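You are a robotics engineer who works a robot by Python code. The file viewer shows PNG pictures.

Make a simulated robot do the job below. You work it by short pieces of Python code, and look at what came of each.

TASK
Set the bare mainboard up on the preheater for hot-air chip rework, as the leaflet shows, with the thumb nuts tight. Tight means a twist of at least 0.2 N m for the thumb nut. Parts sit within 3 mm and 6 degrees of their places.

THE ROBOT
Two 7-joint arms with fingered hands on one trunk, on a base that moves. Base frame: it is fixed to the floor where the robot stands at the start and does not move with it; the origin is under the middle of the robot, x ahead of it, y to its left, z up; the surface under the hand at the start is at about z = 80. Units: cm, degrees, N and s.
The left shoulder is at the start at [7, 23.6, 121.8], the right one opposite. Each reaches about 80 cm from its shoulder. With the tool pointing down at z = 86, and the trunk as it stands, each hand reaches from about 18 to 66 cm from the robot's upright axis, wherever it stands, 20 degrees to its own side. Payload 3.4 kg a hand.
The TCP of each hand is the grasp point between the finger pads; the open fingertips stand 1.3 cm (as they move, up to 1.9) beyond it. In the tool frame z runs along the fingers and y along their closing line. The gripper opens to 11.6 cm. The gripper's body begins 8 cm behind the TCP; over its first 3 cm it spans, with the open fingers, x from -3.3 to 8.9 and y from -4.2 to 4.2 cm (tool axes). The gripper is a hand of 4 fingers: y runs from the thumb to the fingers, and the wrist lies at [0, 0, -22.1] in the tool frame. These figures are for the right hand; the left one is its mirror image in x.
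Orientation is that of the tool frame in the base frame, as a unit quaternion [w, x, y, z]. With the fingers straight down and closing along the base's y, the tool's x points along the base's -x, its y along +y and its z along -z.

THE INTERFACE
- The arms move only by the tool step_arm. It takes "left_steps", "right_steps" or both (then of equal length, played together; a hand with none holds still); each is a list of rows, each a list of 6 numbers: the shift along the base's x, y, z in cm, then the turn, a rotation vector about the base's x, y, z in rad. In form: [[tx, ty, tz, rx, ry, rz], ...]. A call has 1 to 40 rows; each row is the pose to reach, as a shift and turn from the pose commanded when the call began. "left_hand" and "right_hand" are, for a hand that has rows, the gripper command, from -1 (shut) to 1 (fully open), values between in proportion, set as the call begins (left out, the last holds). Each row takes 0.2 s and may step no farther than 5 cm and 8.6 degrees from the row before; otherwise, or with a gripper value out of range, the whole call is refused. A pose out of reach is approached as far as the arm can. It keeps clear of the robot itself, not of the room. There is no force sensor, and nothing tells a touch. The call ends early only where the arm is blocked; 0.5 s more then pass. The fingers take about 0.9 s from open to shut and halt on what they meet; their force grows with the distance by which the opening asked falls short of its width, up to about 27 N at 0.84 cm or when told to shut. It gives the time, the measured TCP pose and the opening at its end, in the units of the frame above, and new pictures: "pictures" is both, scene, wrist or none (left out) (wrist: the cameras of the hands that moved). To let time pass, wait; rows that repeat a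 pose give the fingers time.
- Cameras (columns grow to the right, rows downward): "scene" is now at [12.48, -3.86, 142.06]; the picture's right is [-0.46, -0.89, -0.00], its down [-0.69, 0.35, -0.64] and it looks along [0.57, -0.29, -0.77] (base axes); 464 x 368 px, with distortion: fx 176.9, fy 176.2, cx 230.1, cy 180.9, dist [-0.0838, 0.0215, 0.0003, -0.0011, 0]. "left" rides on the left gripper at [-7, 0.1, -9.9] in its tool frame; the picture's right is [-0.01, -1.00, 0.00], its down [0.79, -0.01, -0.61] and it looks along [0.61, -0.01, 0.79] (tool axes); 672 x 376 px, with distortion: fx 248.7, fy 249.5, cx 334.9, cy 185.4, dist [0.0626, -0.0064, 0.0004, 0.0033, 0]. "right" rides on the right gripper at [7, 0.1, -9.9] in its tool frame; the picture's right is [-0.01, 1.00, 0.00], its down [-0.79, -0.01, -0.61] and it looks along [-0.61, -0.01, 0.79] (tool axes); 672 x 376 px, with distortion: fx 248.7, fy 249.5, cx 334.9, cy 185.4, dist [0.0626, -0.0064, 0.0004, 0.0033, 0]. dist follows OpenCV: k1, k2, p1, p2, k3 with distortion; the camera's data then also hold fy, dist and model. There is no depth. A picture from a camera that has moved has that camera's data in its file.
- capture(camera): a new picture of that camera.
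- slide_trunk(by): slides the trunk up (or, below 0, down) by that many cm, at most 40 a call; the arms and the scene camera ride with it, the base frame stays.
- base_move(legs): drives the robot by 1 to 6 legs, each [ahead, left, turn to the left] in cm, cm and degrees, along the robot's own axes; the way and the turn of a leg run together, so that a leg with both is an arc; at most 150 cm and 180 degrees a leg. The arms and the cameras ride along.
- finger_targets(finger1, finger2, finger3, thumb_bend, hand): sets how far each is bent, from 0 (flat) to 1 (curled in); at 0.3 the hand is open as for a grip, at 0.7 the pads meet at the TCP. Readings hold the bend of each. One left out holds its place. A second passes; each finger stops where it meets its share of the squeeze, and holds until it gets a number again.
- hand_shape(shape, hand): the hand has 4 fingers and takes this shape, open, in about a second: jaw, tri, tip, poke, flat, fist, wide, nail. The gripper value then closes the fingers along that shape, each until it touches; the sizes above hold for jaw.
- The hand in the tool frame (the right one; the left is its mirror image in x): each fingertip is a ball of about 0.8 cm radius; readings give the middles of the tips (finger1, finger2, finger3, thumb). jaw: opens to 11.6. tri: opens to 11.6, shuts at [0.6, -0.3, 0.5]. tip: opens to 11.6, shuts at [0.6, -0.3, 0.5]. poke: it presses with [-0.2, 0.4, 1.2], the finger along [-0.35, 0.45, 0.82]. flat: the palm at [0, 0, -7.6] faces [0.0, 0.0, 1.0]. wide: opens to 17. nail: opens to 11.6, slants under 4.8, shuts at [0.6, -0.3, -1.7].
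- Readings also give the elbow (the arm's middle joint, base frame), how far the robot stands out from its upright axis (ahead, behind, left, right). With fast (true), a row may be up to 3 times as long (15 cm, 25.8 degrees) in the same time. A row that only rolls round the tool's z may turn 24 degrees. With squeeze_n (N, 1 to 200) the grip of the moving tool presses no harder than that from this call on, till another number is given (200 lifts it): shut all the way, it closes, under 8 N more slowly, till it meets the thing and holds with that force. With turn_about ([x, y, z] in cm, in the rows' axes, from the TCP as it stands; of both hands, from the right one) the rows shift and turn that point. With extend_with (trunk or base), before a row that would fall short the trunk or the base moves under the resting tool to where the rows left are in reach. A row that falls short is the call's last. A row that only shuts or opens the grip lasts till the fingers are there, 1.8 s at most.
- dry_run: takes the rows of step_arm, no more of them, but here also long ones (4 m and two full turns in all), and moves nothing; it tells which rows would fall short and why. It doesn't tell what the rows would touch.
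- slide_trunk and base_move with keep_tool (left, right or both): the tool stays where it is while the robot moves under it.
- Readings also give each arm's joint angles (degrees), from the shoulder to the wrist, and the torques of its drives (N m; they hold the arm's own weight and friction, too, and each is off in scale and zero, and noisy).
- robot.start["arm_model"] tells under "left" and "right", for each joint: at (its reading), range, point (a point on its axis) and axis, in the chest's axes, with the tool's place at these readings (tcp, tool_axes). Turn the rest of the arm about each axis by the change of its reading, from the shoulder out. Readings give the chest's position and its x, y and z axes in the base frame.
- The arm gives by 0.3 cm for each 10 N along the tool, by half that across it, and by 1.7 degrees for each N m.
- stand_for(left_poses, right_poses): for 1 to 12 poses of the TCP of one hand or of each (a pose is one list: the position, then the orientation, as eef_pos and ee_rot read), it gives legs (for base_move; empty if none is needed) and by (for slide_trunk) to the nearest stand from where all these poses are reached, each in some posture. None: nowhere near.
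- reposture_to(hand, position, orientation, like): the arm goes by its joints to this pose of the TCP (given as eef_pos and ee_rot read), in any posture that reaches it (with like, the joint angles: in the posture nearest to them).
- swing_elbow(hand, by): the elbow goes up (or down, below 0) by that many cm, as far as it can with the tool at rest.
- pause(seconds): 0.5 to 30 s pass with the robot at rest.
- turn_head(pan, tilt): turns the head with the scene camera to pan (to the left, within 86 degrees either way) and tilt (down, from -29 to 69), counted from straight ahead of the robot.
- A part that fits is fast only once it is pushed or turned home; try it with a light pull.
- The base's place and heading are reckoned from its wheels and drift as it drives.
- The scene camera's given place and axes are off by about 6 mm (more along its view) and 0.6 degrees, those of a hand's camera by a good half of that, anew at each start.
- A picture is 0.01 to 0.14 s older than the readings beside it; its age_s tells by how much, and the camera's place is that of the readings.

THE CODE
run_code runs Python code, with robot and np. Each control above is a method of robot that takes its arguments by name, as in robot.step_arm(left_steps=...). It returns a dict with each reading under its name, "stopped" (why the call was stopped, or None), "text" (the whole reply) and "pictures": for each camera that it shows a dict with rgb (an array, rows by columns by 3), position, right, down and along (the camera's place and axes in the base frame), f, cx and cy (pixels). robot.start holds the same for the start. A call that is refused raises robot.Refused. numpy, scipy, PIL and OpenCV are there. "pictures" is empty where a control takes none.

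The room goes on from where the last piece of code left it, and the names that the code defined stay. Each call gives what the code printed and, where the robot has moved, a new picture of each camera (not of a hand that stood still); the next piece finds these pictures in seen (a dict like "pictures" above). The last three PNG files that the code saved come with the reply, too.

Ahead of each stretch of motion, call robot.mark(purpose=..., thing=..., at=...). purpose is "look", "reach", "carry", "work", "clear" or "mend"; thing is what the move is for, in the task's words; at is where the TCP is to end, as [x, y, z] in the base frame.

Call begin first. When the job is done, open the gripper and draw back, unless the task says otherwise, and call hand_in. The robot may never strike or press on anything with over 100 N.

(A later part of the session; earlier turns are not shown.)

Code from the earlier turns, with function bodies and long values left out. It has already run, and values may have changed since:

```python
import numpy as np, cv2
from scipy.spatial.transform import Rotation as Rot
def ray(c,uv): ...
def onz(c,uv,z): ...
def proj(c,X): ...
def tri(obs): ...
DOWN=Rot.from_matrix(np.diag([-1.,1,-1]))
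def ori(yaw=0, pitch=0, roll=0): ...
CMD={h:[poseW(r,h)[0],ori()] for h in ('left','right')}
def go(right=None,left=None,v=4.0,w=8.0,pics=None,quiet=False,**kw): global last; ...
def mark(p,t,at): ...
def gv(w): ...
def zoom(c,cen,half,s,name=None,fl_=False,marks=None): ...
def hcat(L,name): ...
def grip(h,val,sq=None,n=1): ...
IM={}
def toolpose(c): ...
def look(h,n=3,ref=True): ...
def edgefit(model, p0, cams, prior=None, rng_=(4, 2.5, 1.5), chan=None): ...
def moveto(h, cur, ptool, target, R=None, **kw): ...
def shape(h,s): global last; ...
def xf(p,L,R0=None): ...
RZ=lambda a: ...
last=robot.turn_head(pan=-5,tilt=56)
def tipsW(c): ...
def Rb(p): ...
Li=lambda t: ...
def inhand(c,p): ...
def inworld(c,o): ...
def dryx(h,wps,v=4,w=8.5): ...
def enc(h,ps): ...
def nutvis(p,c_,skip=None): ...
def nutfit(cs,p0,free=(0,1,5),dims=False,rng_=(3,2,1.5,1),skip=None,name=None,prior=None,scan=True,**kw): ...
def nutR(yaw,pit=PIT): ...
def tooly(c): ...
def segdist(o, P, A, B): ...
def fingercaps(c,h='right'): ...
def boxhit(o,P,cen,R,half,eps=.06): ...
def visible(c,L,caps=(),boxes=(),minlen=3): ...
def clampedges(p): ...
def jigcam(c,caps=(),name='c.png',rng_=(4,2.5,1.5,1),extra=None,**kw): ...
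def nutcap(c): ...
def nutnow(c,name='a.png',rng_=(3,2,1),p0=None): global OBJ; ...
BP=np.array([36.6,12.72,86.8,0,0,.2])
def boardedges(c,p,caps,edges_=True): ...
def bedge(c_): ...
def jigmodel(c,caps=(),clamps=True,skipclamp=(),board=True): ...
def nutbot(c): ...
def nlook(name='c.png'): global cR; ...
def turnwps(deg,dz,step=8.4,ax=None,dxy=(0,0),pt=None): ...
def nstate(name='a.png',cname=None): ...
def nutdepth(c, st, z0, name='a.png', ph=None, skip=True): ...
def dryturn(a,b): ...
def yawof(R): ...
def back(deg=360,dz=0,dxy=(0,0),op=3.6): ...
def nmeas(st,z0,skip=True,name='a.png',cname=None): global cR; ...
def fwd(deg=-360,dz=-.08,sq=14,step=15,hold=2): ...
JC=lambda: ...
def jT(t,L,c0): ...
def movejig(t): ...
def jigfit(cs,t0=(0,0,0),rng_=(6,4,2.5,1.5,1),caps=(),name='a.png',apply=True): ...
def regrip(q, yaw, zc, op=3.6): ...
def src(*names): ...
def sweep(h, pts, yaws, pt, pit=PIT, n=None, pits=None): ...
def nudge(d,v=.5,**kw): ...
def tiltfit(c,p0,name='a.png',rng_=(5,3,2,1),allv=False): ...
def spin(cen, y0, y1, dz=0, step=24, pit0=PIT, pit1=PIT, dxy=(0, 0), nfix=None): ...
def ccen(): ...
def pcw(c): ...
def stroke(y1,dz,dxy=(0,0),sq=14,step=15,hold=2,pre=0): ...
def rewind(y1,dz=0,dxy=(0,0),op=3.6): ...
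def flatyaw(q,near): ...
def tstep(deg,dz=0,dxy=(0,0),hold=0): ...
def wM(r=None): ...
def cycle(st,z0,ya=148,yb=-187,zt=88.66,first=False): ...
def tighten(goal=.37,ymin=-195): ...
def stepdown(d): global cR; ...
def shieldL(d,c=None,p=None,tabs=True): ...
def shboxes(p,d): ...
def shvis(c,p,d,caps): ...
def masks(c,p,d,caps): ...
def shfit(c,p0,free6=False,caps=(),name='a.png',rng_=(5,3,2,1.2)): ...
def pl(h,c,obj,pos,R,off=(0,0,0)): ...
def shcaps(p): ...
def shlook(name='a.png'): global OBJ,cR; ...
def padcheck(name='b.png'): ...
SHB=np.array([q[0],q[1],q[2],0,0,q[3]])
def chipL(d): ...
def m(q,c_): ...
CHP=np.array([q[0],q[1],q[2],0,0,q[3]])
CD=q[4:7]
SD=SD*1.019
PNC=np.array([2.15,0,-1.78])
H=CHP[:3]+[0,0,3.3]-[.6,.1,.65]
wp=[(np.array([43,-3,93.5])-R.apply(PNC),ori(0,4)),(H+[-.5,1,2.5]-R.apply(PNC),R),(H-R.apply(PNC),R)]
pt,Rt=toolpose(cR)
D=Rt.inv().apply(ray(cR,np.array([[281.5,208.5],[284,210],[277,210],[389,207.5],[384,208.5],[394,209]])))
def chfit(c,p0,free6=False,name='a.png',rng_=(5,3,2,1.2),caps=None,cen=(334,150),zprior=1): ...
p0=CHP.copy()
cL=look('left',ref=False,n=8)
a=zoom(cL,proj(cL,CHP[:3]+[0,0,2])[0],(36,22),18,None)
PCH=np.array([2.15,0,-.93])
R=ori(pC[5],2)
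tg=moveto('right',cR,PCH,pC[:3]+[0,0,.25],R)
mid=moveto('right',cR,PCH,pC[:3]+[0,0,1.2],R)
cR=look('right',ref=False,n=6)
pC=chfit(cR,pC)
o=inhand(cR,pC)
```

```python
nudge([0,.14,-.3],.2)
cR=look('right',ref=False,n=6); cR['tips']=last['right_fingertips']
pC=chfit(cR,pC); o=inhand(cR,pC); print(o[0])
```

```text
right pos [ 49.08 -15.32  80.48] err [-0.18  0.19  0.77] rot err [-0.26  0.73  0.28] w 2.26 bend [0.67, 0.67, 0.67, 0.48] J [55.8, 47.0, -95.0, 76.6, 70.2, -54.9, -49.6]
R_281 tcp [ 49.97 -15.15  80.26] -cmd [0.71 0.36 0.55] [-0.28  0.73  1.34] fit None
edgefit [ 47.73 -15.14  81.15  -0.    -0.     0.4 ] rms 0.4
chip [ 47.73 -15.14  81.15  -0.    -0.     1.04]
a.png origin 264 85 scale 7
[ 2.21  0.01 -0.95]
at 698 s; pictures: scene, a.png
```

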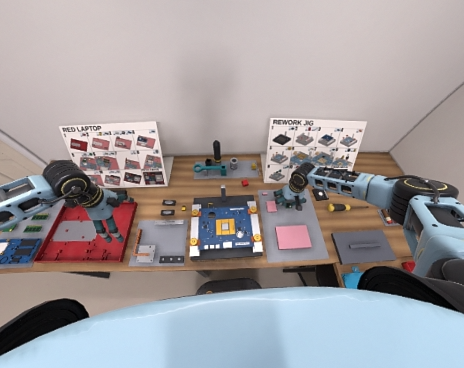

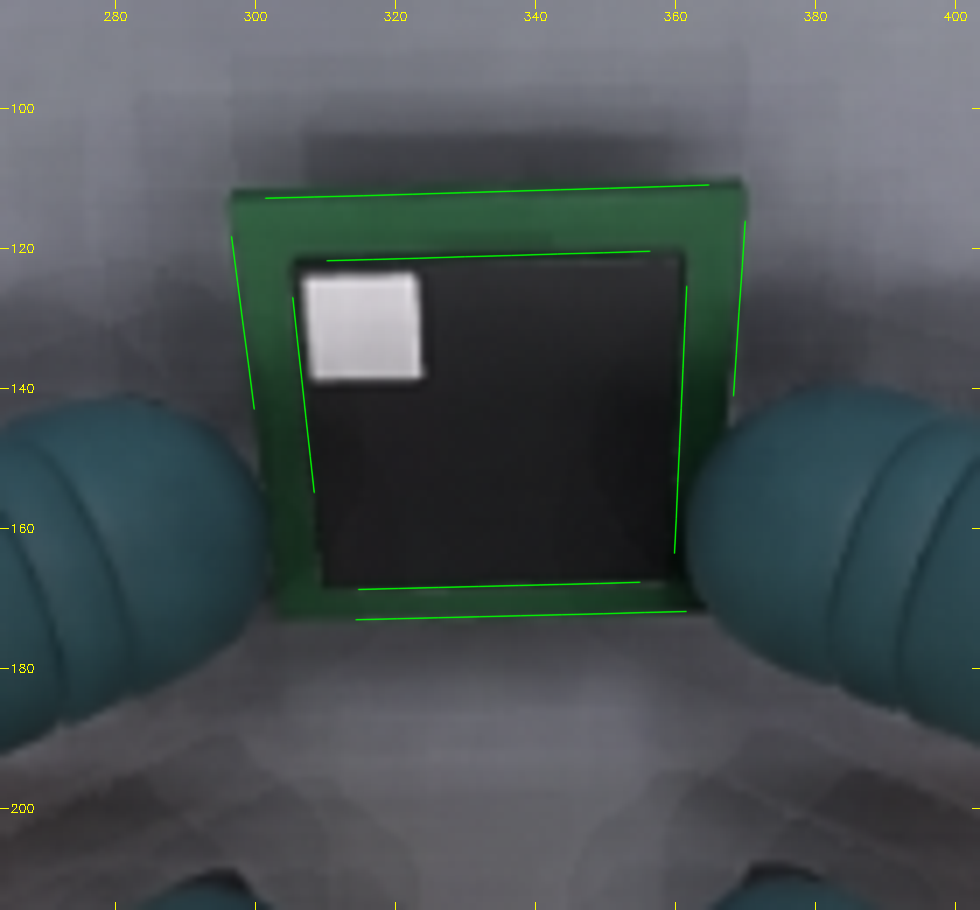

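```python
grip('right',-1,5,n=5)
cR=look('right',ref=False,n=6); cR['tips']=last['right_fingertips']
pC=chfit(cR,pC,True); OBJ=inhand(cR,pC); print(OBJ[0])
```

```text
right pos [ 49.04 -15.35  80.51] err [-0.21  0.16  0.8 ] rot err [-0.26  0.73  0.28] w 0.99 bend [0.7, 0.76, 0.76, 0.48] J [55.8, 47.0, -95.0, 76.6, 70.3, -54.9, -49.7]
[[1.94, 1.63, -1.74], [-1.93, 0.59, -1.85], [-1.93, -0.62, -1.87], [1.92, -1.59, -1.66]]
R_282 tcp [ 49.94 -15.17  80.28] -cmd [0.68 0.33 0.58] [-0.28  0.76  1.34] fit None
edgefit [ 47.74 -15.24  81.08  -0.95  -1.5   -0.58] rms 0.33
chip [ 47.74 -15.24  81.08  -0.97  -1.5    0.46]
a.png origin 264 85 scale 7
[ 2.18 -0.06 -0.86]
at 699 s; pictures: scene, right, a.png
```

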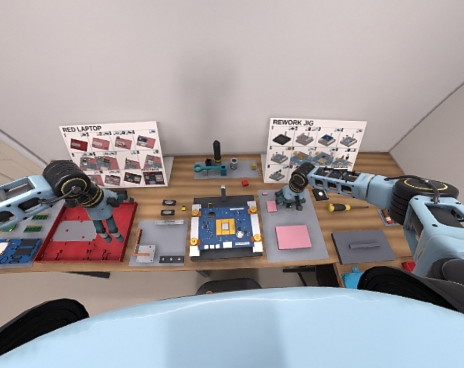

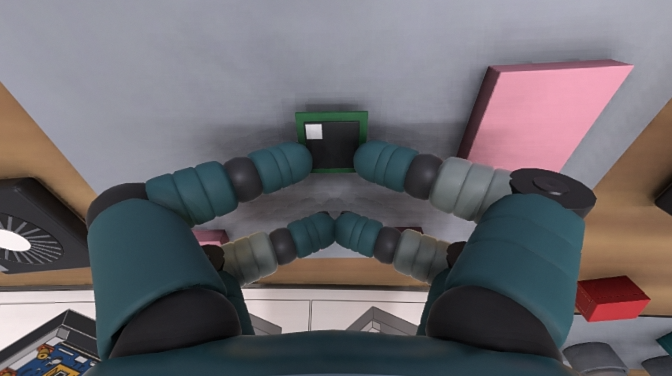

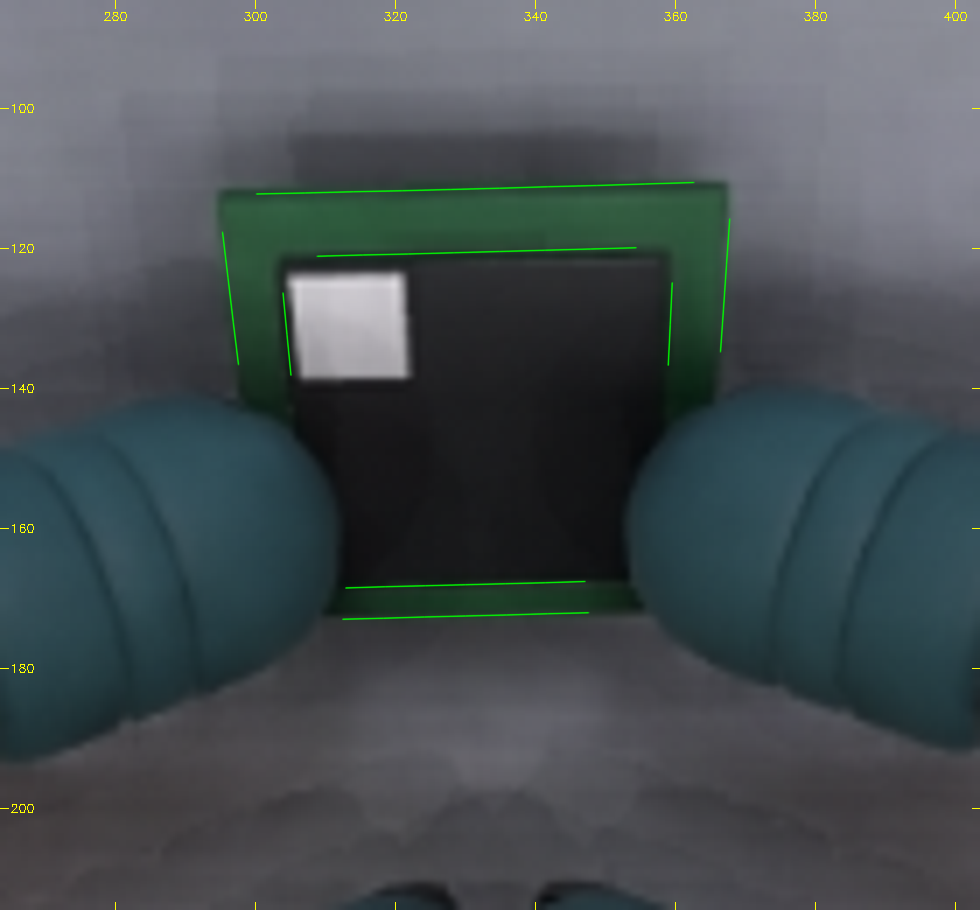

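```python
mark('carry','chip',SHB[:3]+[0,0,-.6])
go(right=[(*CMD['right'],99)]*3+[(CMD['right'][0]+[0,0,1.2],CMD['right'][1],.6)]); print(last['right_fingertips'])
cR=look('right',ref=False,n=6); cR['tips']=last['right_fingertips']
pC=chfit(cR,inworld(cR,OBJ),True); OBJ=inhand(cR,pC); print(OBJ[0])
```

```text
right pos [ 48.87 -15.36  81.46] err [-0.38  0.14  0.55] rot err [-0.26  0.73  0.28] w 0.93 bend [0.71, 0.76, 0.76, 0.48] J [56.7, 48.6, -94.6, 79.4, 69.9, -56.3, -48.8]
[[1.88, 1.51, -1.78], [-1.93, 0.59, -1.85], [-1.93, -0.62, -1.87], [1.86, -1.5, -1.82]]
R_283 tcp [ 49.95 -15.25  81.57] -cmd [0.69 0.25 0.66] [-0.34  0.67  1.36] fit None
edgefit [ 47.71 -15.47  82.4    1.22  -0.22  -0.6 ] rms 0.29
chip [ 47.71 -15.47  82.4    0.18  -1.81  -0.14]
a.png origin 264 85 scale 7
[ 2.22 -0.21 -0.9 ]
at 701 s; pictures: scene, right, a.png
```

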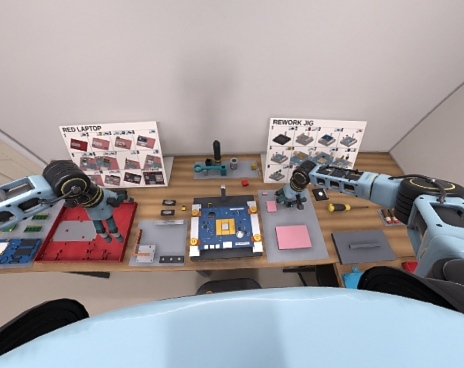

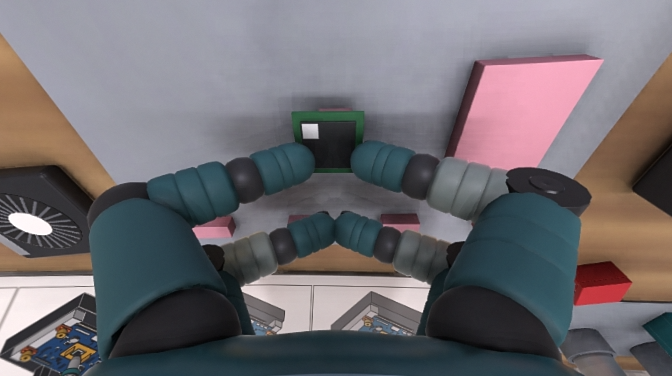

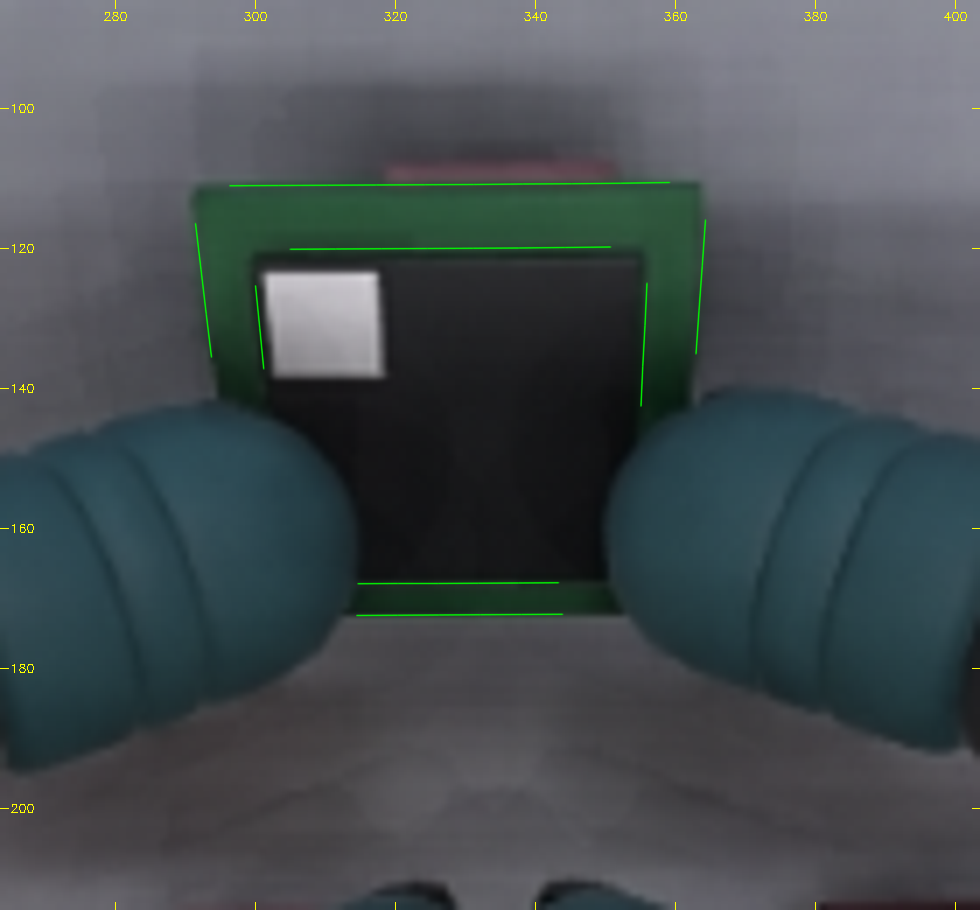

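```python
Rch=RZ(SHB[5]-90)
wp=[pl('right',cR,OBJ,[47.3,-14.5,85.5],RZ(-3)),pl('right',cR,OBJ,[43.5,-8,91],RZ(-30)),pl('right',cR,OBJ,[38.5,5,91.3],RZ(-75)),pl('right',cR,OBJ,SHB[:3]+[.1,-.5,3.3],Rch,(.3,.1,.1)),pl('right',cR,OBJ,SHB[:3]+[0,0,1.8],Rch,(.45,.15,.1))]
dryx('right',wp)
go(right=wp,v=3.2,w=8.4); print(last['right_fingertips'])
def shcam(c,extra_caps=(),name='c.png',tabs=True):
    caps=fingercaps(c)+list(extra_caps); mk=masks(c,SHB,SD,caps)
    L=[l[k] for l,k in zip(xf(SHB,shieldL(SD)),mk) if k.any()]; L=[l for l in L if abs(l[:,2].max()-SHB[2])<.05]
    return jigcam(c,shcaps(SHB)+list(extra_caps),name=name,extra=L)
def chcaps(p):
    R=Rb(p); return [(p[:3]+R.apply([x,-1.,0]),p[:3]+R.apply([x,1.,0]),.62) for x in (-1,-.33,.33,1)]
def chlook(name='a.png'):
    global cR,OBJ
    cR=look('right',ref=False,n=5); cR['tips']=last['right_fingertips']
    shcam(cR,chcaps(inworld(cR,OBJ))); p=chfit(cR,inworld(cR,OBJ),True,name=None,rng_=(2.5,1.5,1)); OBJ=inhand(cR,p)
    print('in hand',OBJ[0],'rel',Rb(SHB).inv().apply(p[:3]-SHB[:3]),np.degrees((Rch.inv()*Rb(p)).as_rotvec()))
    if name: zoom(cR,(334,130),(80,75),7,name,marks=[(proj(cR,l),(0,255,0),'l') for l in xf(p,chipL(CD)[:4])]+[(proj(cR,l),(255,0,0),'l') for l in xf(SHB,shieldL(SD)[:8])])
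    return p
pC=chlook()
```

```text
14 every row is in reach
right pos [36.83 10.54 87.71] err [-0.3   0.17  0.5 ] rot err [0.51 0.31 0.76] w 0.93 bend [0.71, 0.76, 0.76, 0.48] J [51.1, 23.6, -89.3, 100.4, 52.1, -82.2, 79.9]
[[1.86, 1.5, -1.8], [-1.93, 0.59, -1.85], [-1.93, -0.62, -1.87], [1.86, -1.5, -1.82]]
R_284 tcp [37.31 10.3  87.67] -cmd [ 0.19 -0.07  0.46] [0.53 0.16 1.68] fit None
edgefit [ 0.12  0.22 -0.03 -0.23  0.11 -0.15] rms 0.33
c.png origin 0 0 scale 2
edgefit [37.09 12.67 88.52 -0.51  0.01  0.04] rms 0.28
chip [ 37.09  12.67  88.52  -0.65  -0.7  -87.59]
in hand [ 2.2  -0.21 -0.86] rel [0.03 0.   1.65] [ 0.01 -0.86  0.21]
a.png origin 254 55 scale 7
at 705 s; pictures: scene, right, c.png, a.png
```

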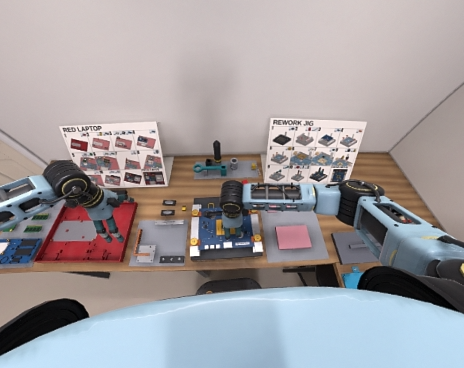

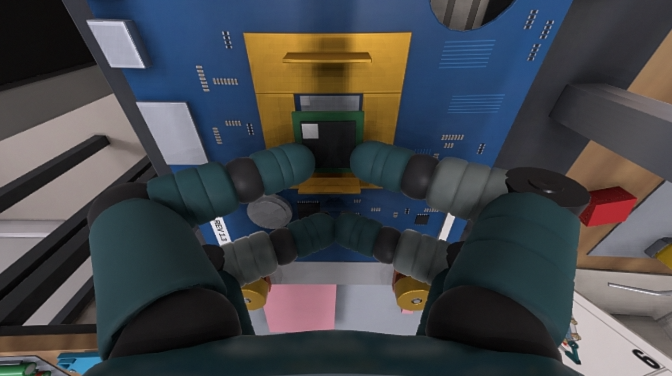

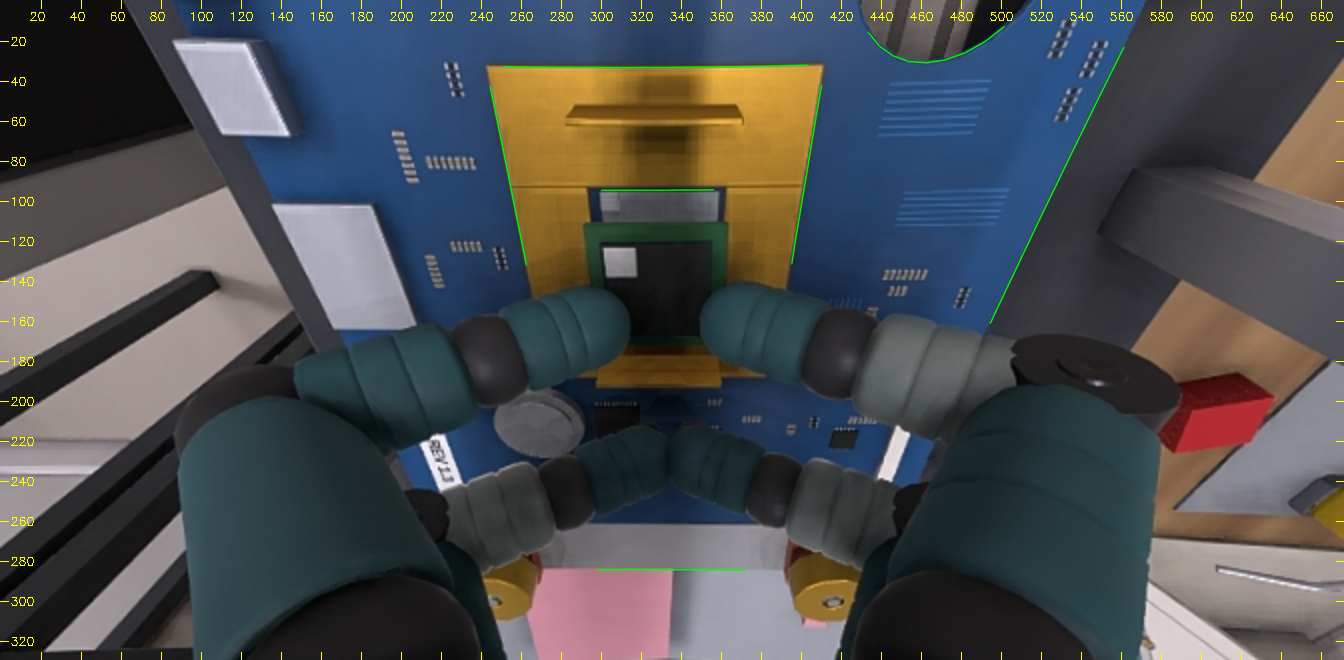

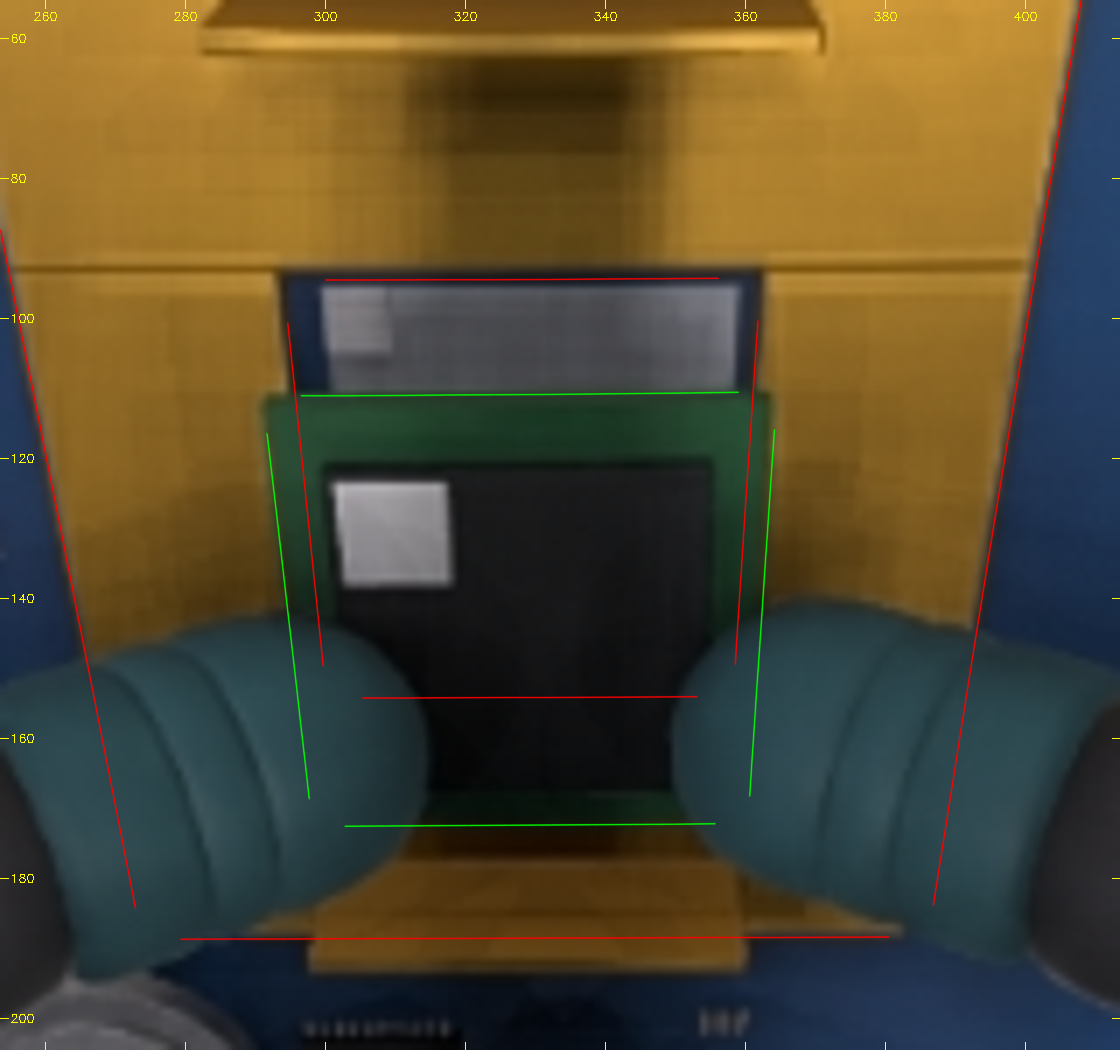

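```python
SD[:3]=[3.0,3.5,1.455]
pC=chlook(None)
nudge(np.r_[SHB[:2]-pC[:2],-1.05],.55)
pC=chlook()
```

```text
R_285 tcp [37.31 10.3  87.67] -cmd [ 0.19 -0.07  0.46] [0.53 0.16 1.68] fit None
edgefit [ 0.09  0.18 -0.07 -0.25 -0.05  0.03] rms 0.26
c.png origin 0 0 scale 2
edgefit [37.1  12.63 88.48 -0.1   0.22 -0.06] rms 0.28
chip [ 37.1   12.63  88.48  -0.78  -0.74 -87.47]
in hand [ 2.2  -0.21 -0.86] rel [ 0.03 -0.04  1.61] [-0.05 -0.97  0.33]
right pos [36.92 10.42 86.62] err [-0.18  0.01  0.46] rot err [0.51 0.31 0.76] w 0.93 bend [0.71, 0.76, 0.76, 0.48] J [50.2, 23.1, -89.8, 98.9, 51.2, -81.0, 79.5]
R_286 tcp [37.17 10.27 86.68] -cmd [ 0.08 -0.14  0.52] [0.48 0.19 1.63] fit None
edgefit [ 0.18  0.2  -0.1  -0.24 -0.06  0.11] rms 0.31
c.png origin 0 0 scale 2
edgefit [37.06 12.64 87.5   1.18  0.43 -0.37] rms 0.28
chip [ 37.06  12.64  87.5   -0.23   0.48 -87.81]
in hand [ 2.23 -0.2  -0.91] rel [-0.   -0.03  0.63] [-0.45  0.17 -0.01]
a.png origin 254 55 scale 7
at 706 s; pictures: scene, right, c.png, a.png
```

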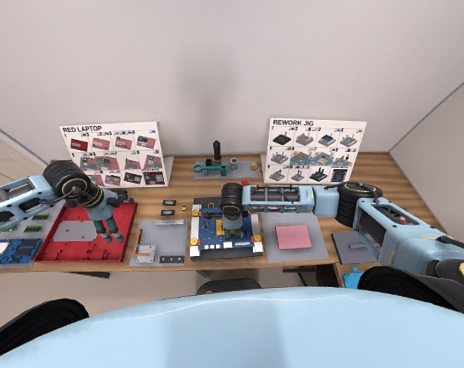

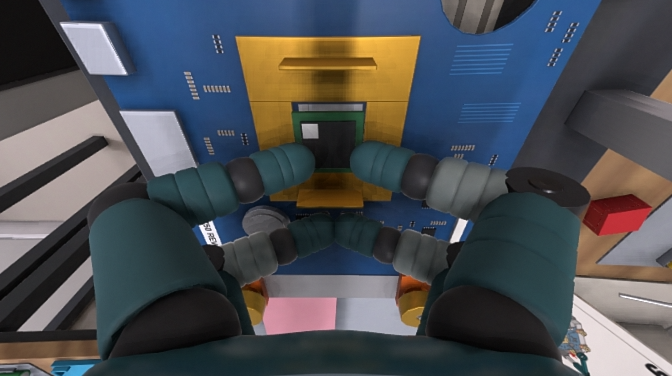

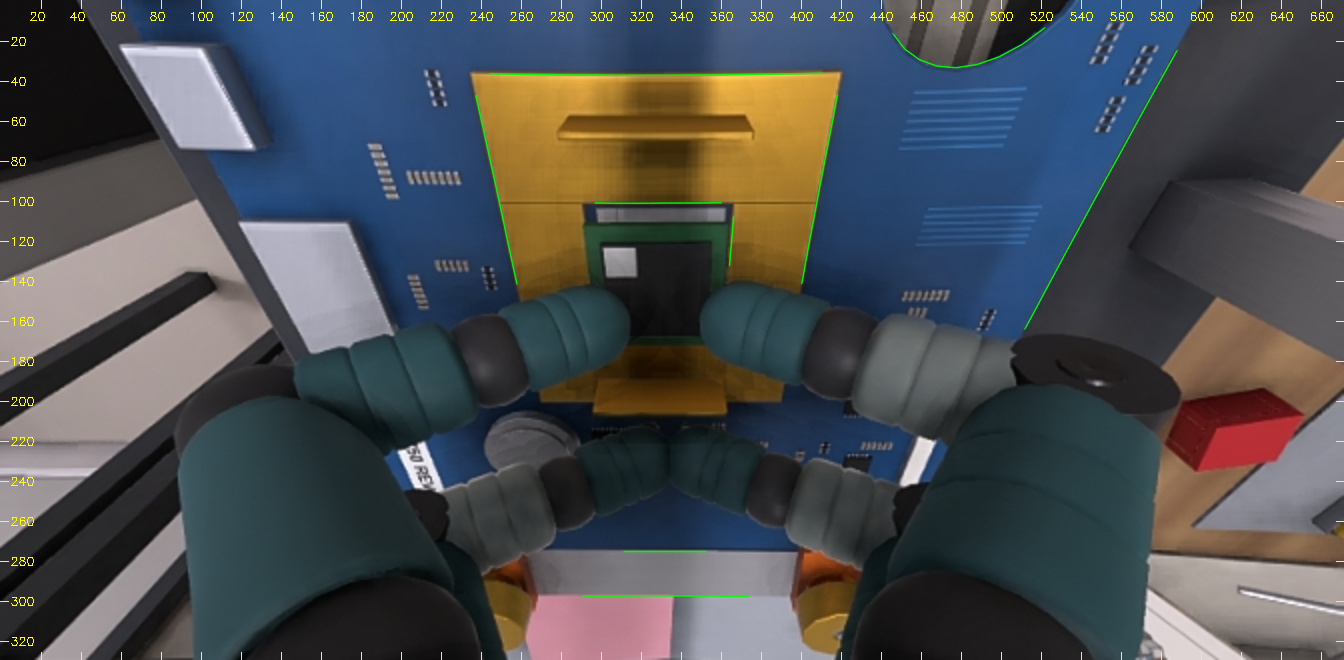

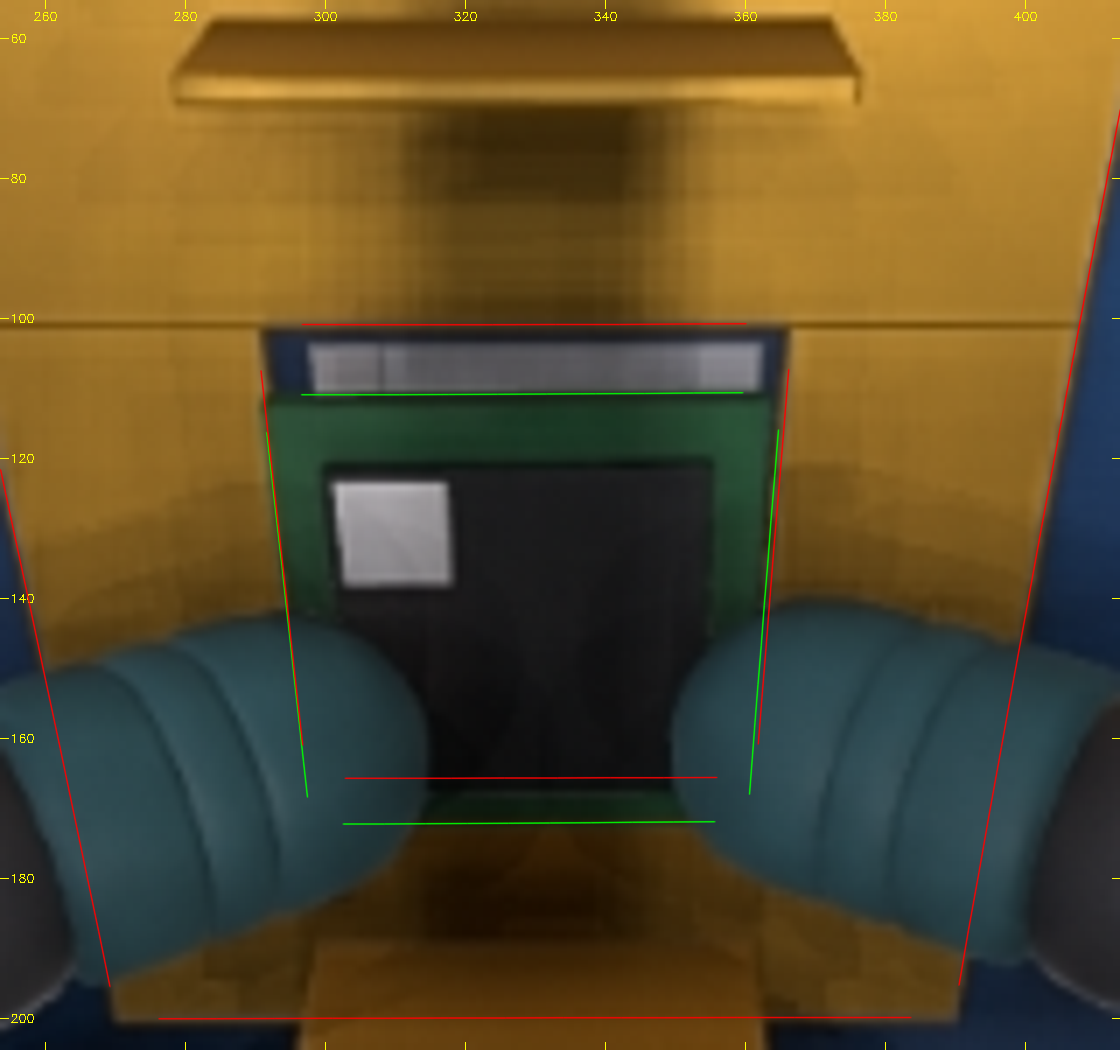

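```python
nudge([.03,.04,-.45],.23)
pC=chlook(); print(last['right_joint torques'],last['right_fingertips'])
```

```text
right pos [36.79 10.45 86.36] err [-0.33  0.01  0.65] rot err [0.51 0.31 0.76] w 0.93 bend [0.71, 0.76, 0.76, 0.48] J [49.9, 23.0, -90.0, 98.4, 50.9, -80.6, 79.3]
R_287 tcp [37.22 10.33 86.32] -cmd [ 0.1  -0.11  0.61] [0.55 0.11 1.77] fit None
edgefit [ 0.09  0.14 -0.09 -0.25 -0.07 -0.02] rms 0.3
c.png origin 0 0 scale 2
edgefit [37.07 12.78 87.4   1.51  2.66 -0.44] rms 0.26
chip [ 37.07  12.78  87.4   -0.94   3.73 -88.21]
in hand [ 2.35 -0.14 -1.15] rel [0.01 0.1  0.53] [-2.95  1.84 -0.44]
a.png origin 254 55 scale 7
[9.5, -1.9, 4.32, 2.93, -0.09, 0.17, -0.01] [[1.86, 1.5, -1.8], [-1.93, 0.59, -1.85], [-1.93, -0.62, -1.87], [1.86, -1.5, -1.82]]
at 707 s; pictures: scene, right, c.png, a.png
```

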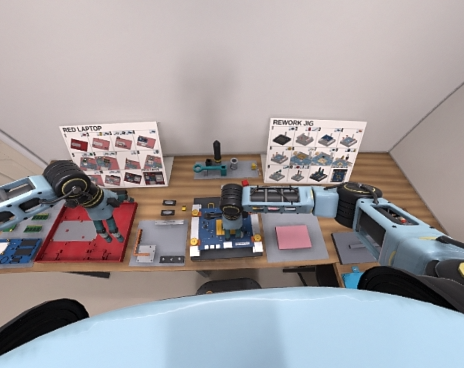

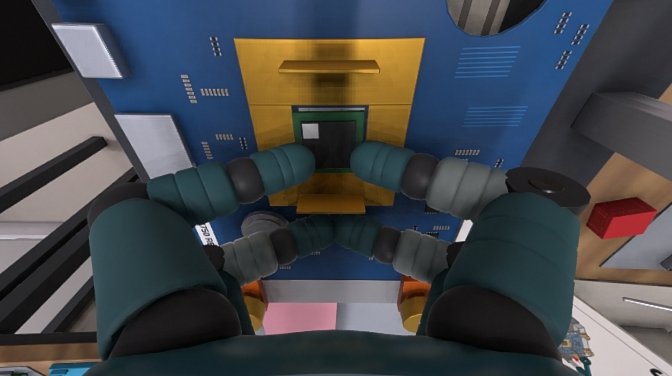

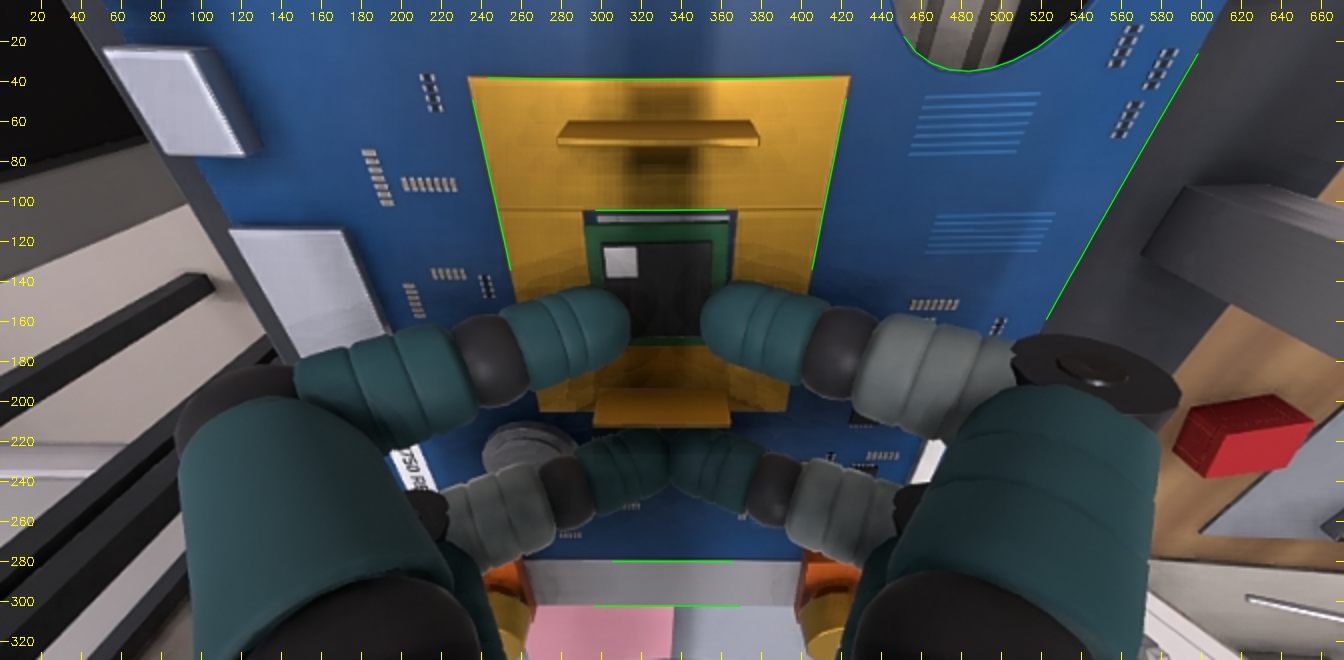

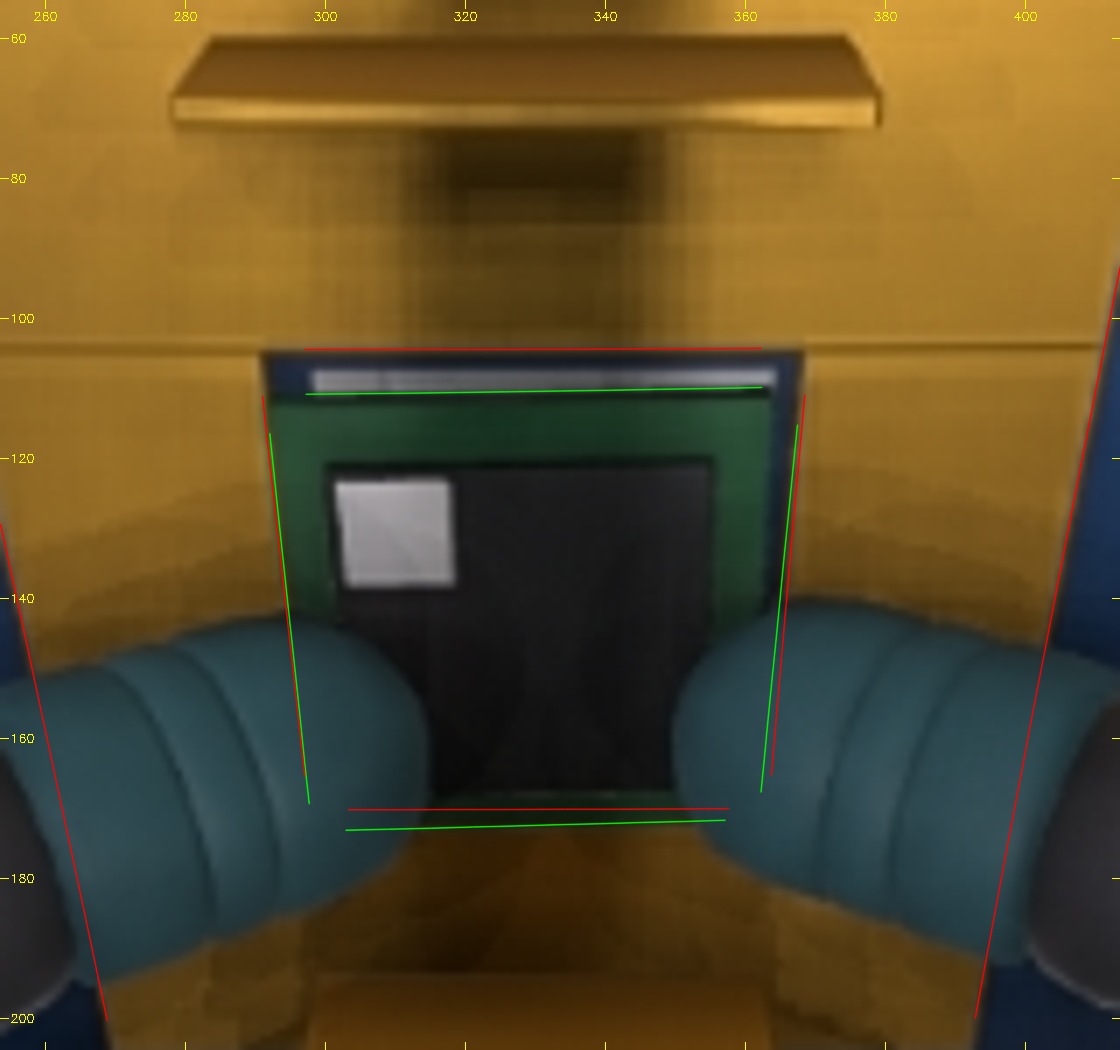

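```python
OBJ=inhand(IM['R_285'],np.array([37.08,12.63,88.48,-.5,-.3,-87.6])); OBJ=(np.array([2.21,-.215,-.88]),OBJ[1]); OC=OBJ
def chrel():
    p=inworld(cR,OC); print('rel',Rb(SHB).inv().apply(p[:3]-SHB[:3]),np.degrees((Rch.inv()*Rb(p)).as_rotvec()))
    zoom(cR,(334,130),(80,75),7,'a.png',marks=[(proj(cR,l),(0,255,0),'l') for l in xf(p,chipL(CD)[:4])]+[(proj(cR,l),(255,0,0),'l') for l in xf(SHB,shieldL(SD)[:8])]); return p
p=chrel()
nudge(np.r_[(SHB[:2]-p[:2])+[.01,0],-.16],.1)
cR=look('right',ref=False,n=5); cR['tips']=last['right_fingertips']; shcam(cR,chcaps(inworld(cR,OC)),name=None); p=chrel(); print(last['right_joint torques'],last['right_fingertips'])
```

```text
rel [-0.07 -0.04  0.26] [-0.07 -0.5   0.24]
a.png origin 254 55 scale 7
right pos [36.86 10.58 86.22] err [-0.34  0.1   0.67] rot err [0.51 0.31 0.76] w 0.94 bend [0.71, 0.76, 0.76, 0.48] J [49.9, 22.7, -90.0, 97.9, 51.0, -80.5, 79.1]
R_288 tcp [37.29 10.5  86.25] -cmd [0.09 0.02 0.7 ] [0.55 0.25 1.7 ] fit None
edgefit [ 0.1   0.03 -0.1  -0.17 -0.08  0.08] rms 0.29
rel [0.02 0.03 0.17] [-0.2  -0.42  0.27]
a.png origin 254 55 scale 7
[9.74, -1.87, 4.49, 2.76, -0.07, 0.21, 0.0] [[1.86, 1.5, -1.8], [-1.93, 0.59, -1.85], [-1.93, -0.62, -1.87], [1.86, -1.5, -1.82]]
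at 707 s; pictures: scene, a.png
```

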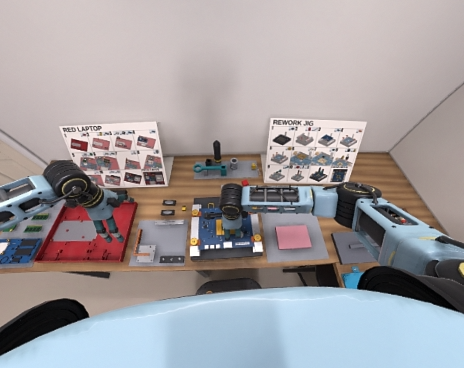

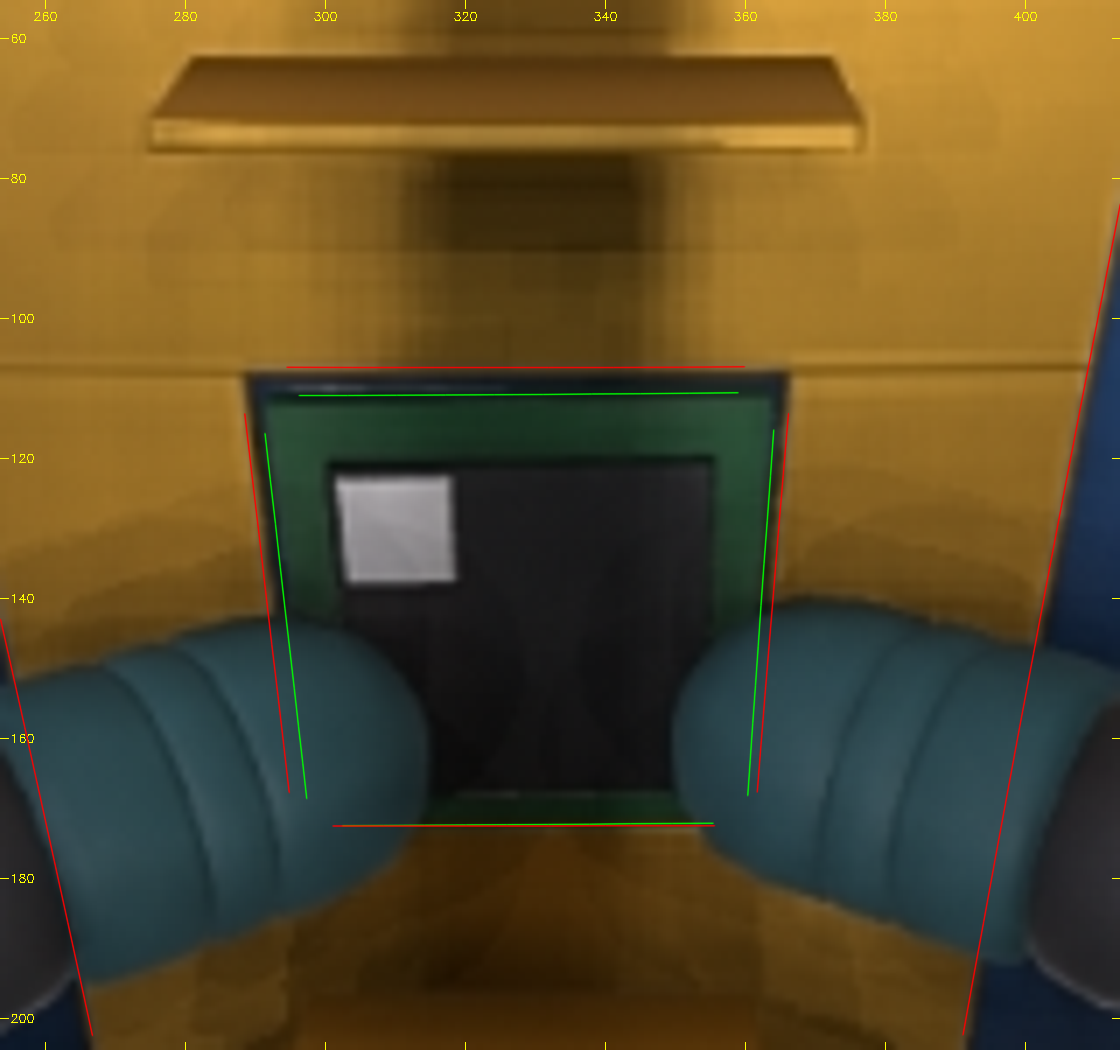

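```python
mark('clear','chip',SHB[:3]+[0,0,4])
grip('right',gv(2.5),200,n=3)
cR=look('right',ref=False,n=5); cR['tips']=last['right_fingertips']; shcam(cR,chcaps(inworld(cR,OC)),name=None)
zoom(cR,(334,130),(80,75),7,'a.png');
```

```text
right pos [36.99 10.65 86.13] err [-0.21  0.17  0.58] rot err [0.51 0.31 0.76] w 2.36 bend [0.7, 0.72, 0.71, 0.48] J [49.8, 22.7, -90.0, 97.8, 50.9, -80.4, 79.1]
[[1.89, 1.72, -2.02], [-1.85, 1.58, -2.0], [-1.93, -1.48, -2.08], [1.9, -2.01, -1.89]]
R_289 tcp [37.32 10.47 86.16] -cmd [ 0.12 -0.01  0.61] [0.52 0.2  1.75] fit None
edgefit [ 0.09  0.05 -0.03 -0.03 -0.04 -0.05] rms 0.36
a.png origin 254 55 scale 7
at 709 s; pictures: scene, right, a.png
```

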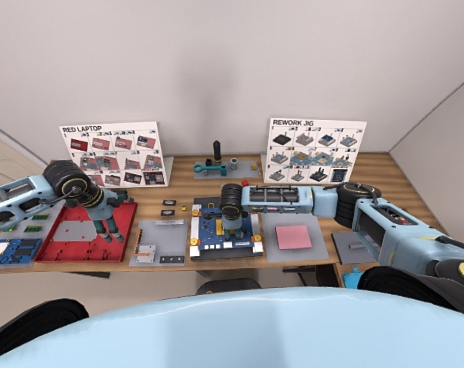

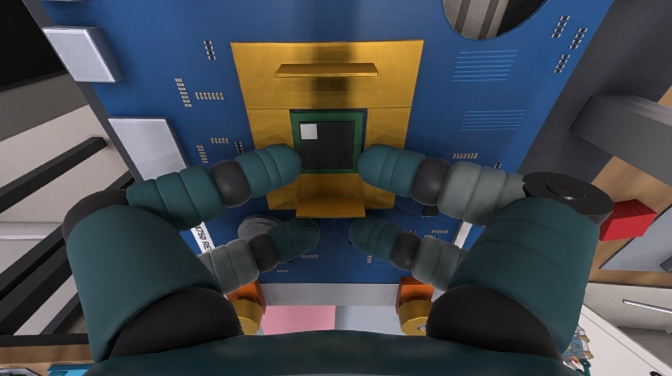

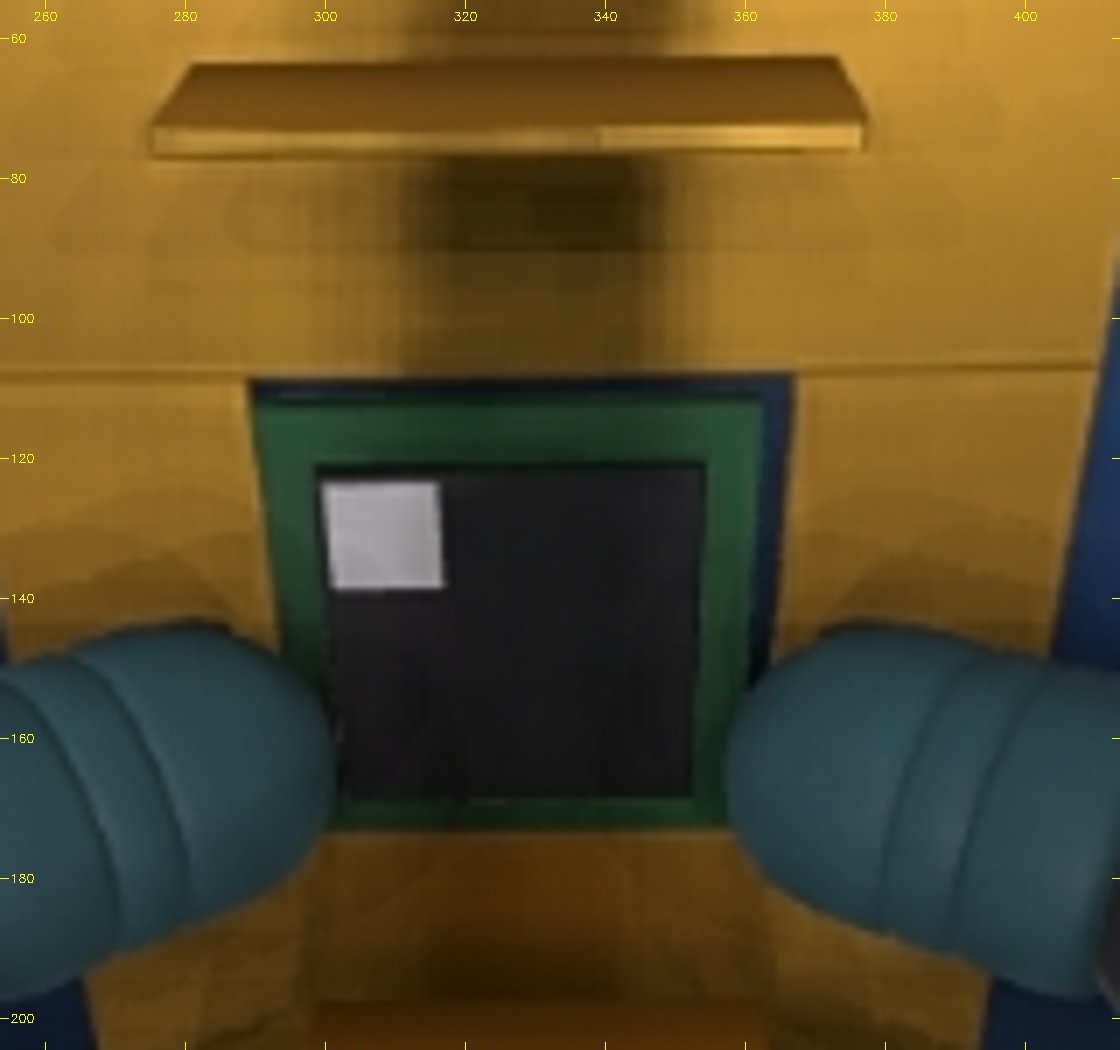

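```python
go(right=[(CMD['right'][0]+[0,0,1],CMD['right'][1],.5),(CMD['right'][0]+[0,0,4.5],CMD['right'][1],1.8)]); print(last['right_fingertips'])
cR=look('right',ref=False,n=8); cR['tips']=last['right_fingertips']; CB=np.r_[SHB[:2]-[.08,0],86.95,0,0,SHB[5]-90]
shcam(cR,chcaps(CB),name=None)
zoom(cR,proj(cR,SHB[:3])[0],(42,42),12,'a.png')
cL=look('left',ref=False,n=12); cL['tips']=last['left_fingertips']
a=zoom(cL,proj(cL,BP[:3]+[0,0,.5])[0],(30,18),22,None); hcat([a[::-1,::-1]],'b.png')
```

```text
right pos [36.99 10.57 90.66] err [-0.21  0.09  0.61] rot err [0.52 0.14 0.76] w 2.48 bend [0.66, 0.66, 0.66, 0.48] J [52.6, 24.4, -86.8, 104.3, 54.1, -86.3, 80.7]
[[1.89, 1.96, -1.78], [-1.85, 1.99, -1.68], [-1.94, -2.0, -1.73], [1.88, -2.16, -1.78]]
R_290 tcp [37.56 10.52 90.74] -cmd [0.36 0.04 0.69] [0.52 0.12 1.73] fit None
edgefit [-0.08 -0.04 -0.03  0.11 -0.14  0.01] rms 0.31
a.png origin 286 62 scale 12
L_291 tcp [35.81 45.92 99.59] -cmd [-0.6   0.11 -0.41] [-0.36 -0.14  1.48] fit None
at 710 s; pictures: scene, right, a.png, b.png
```

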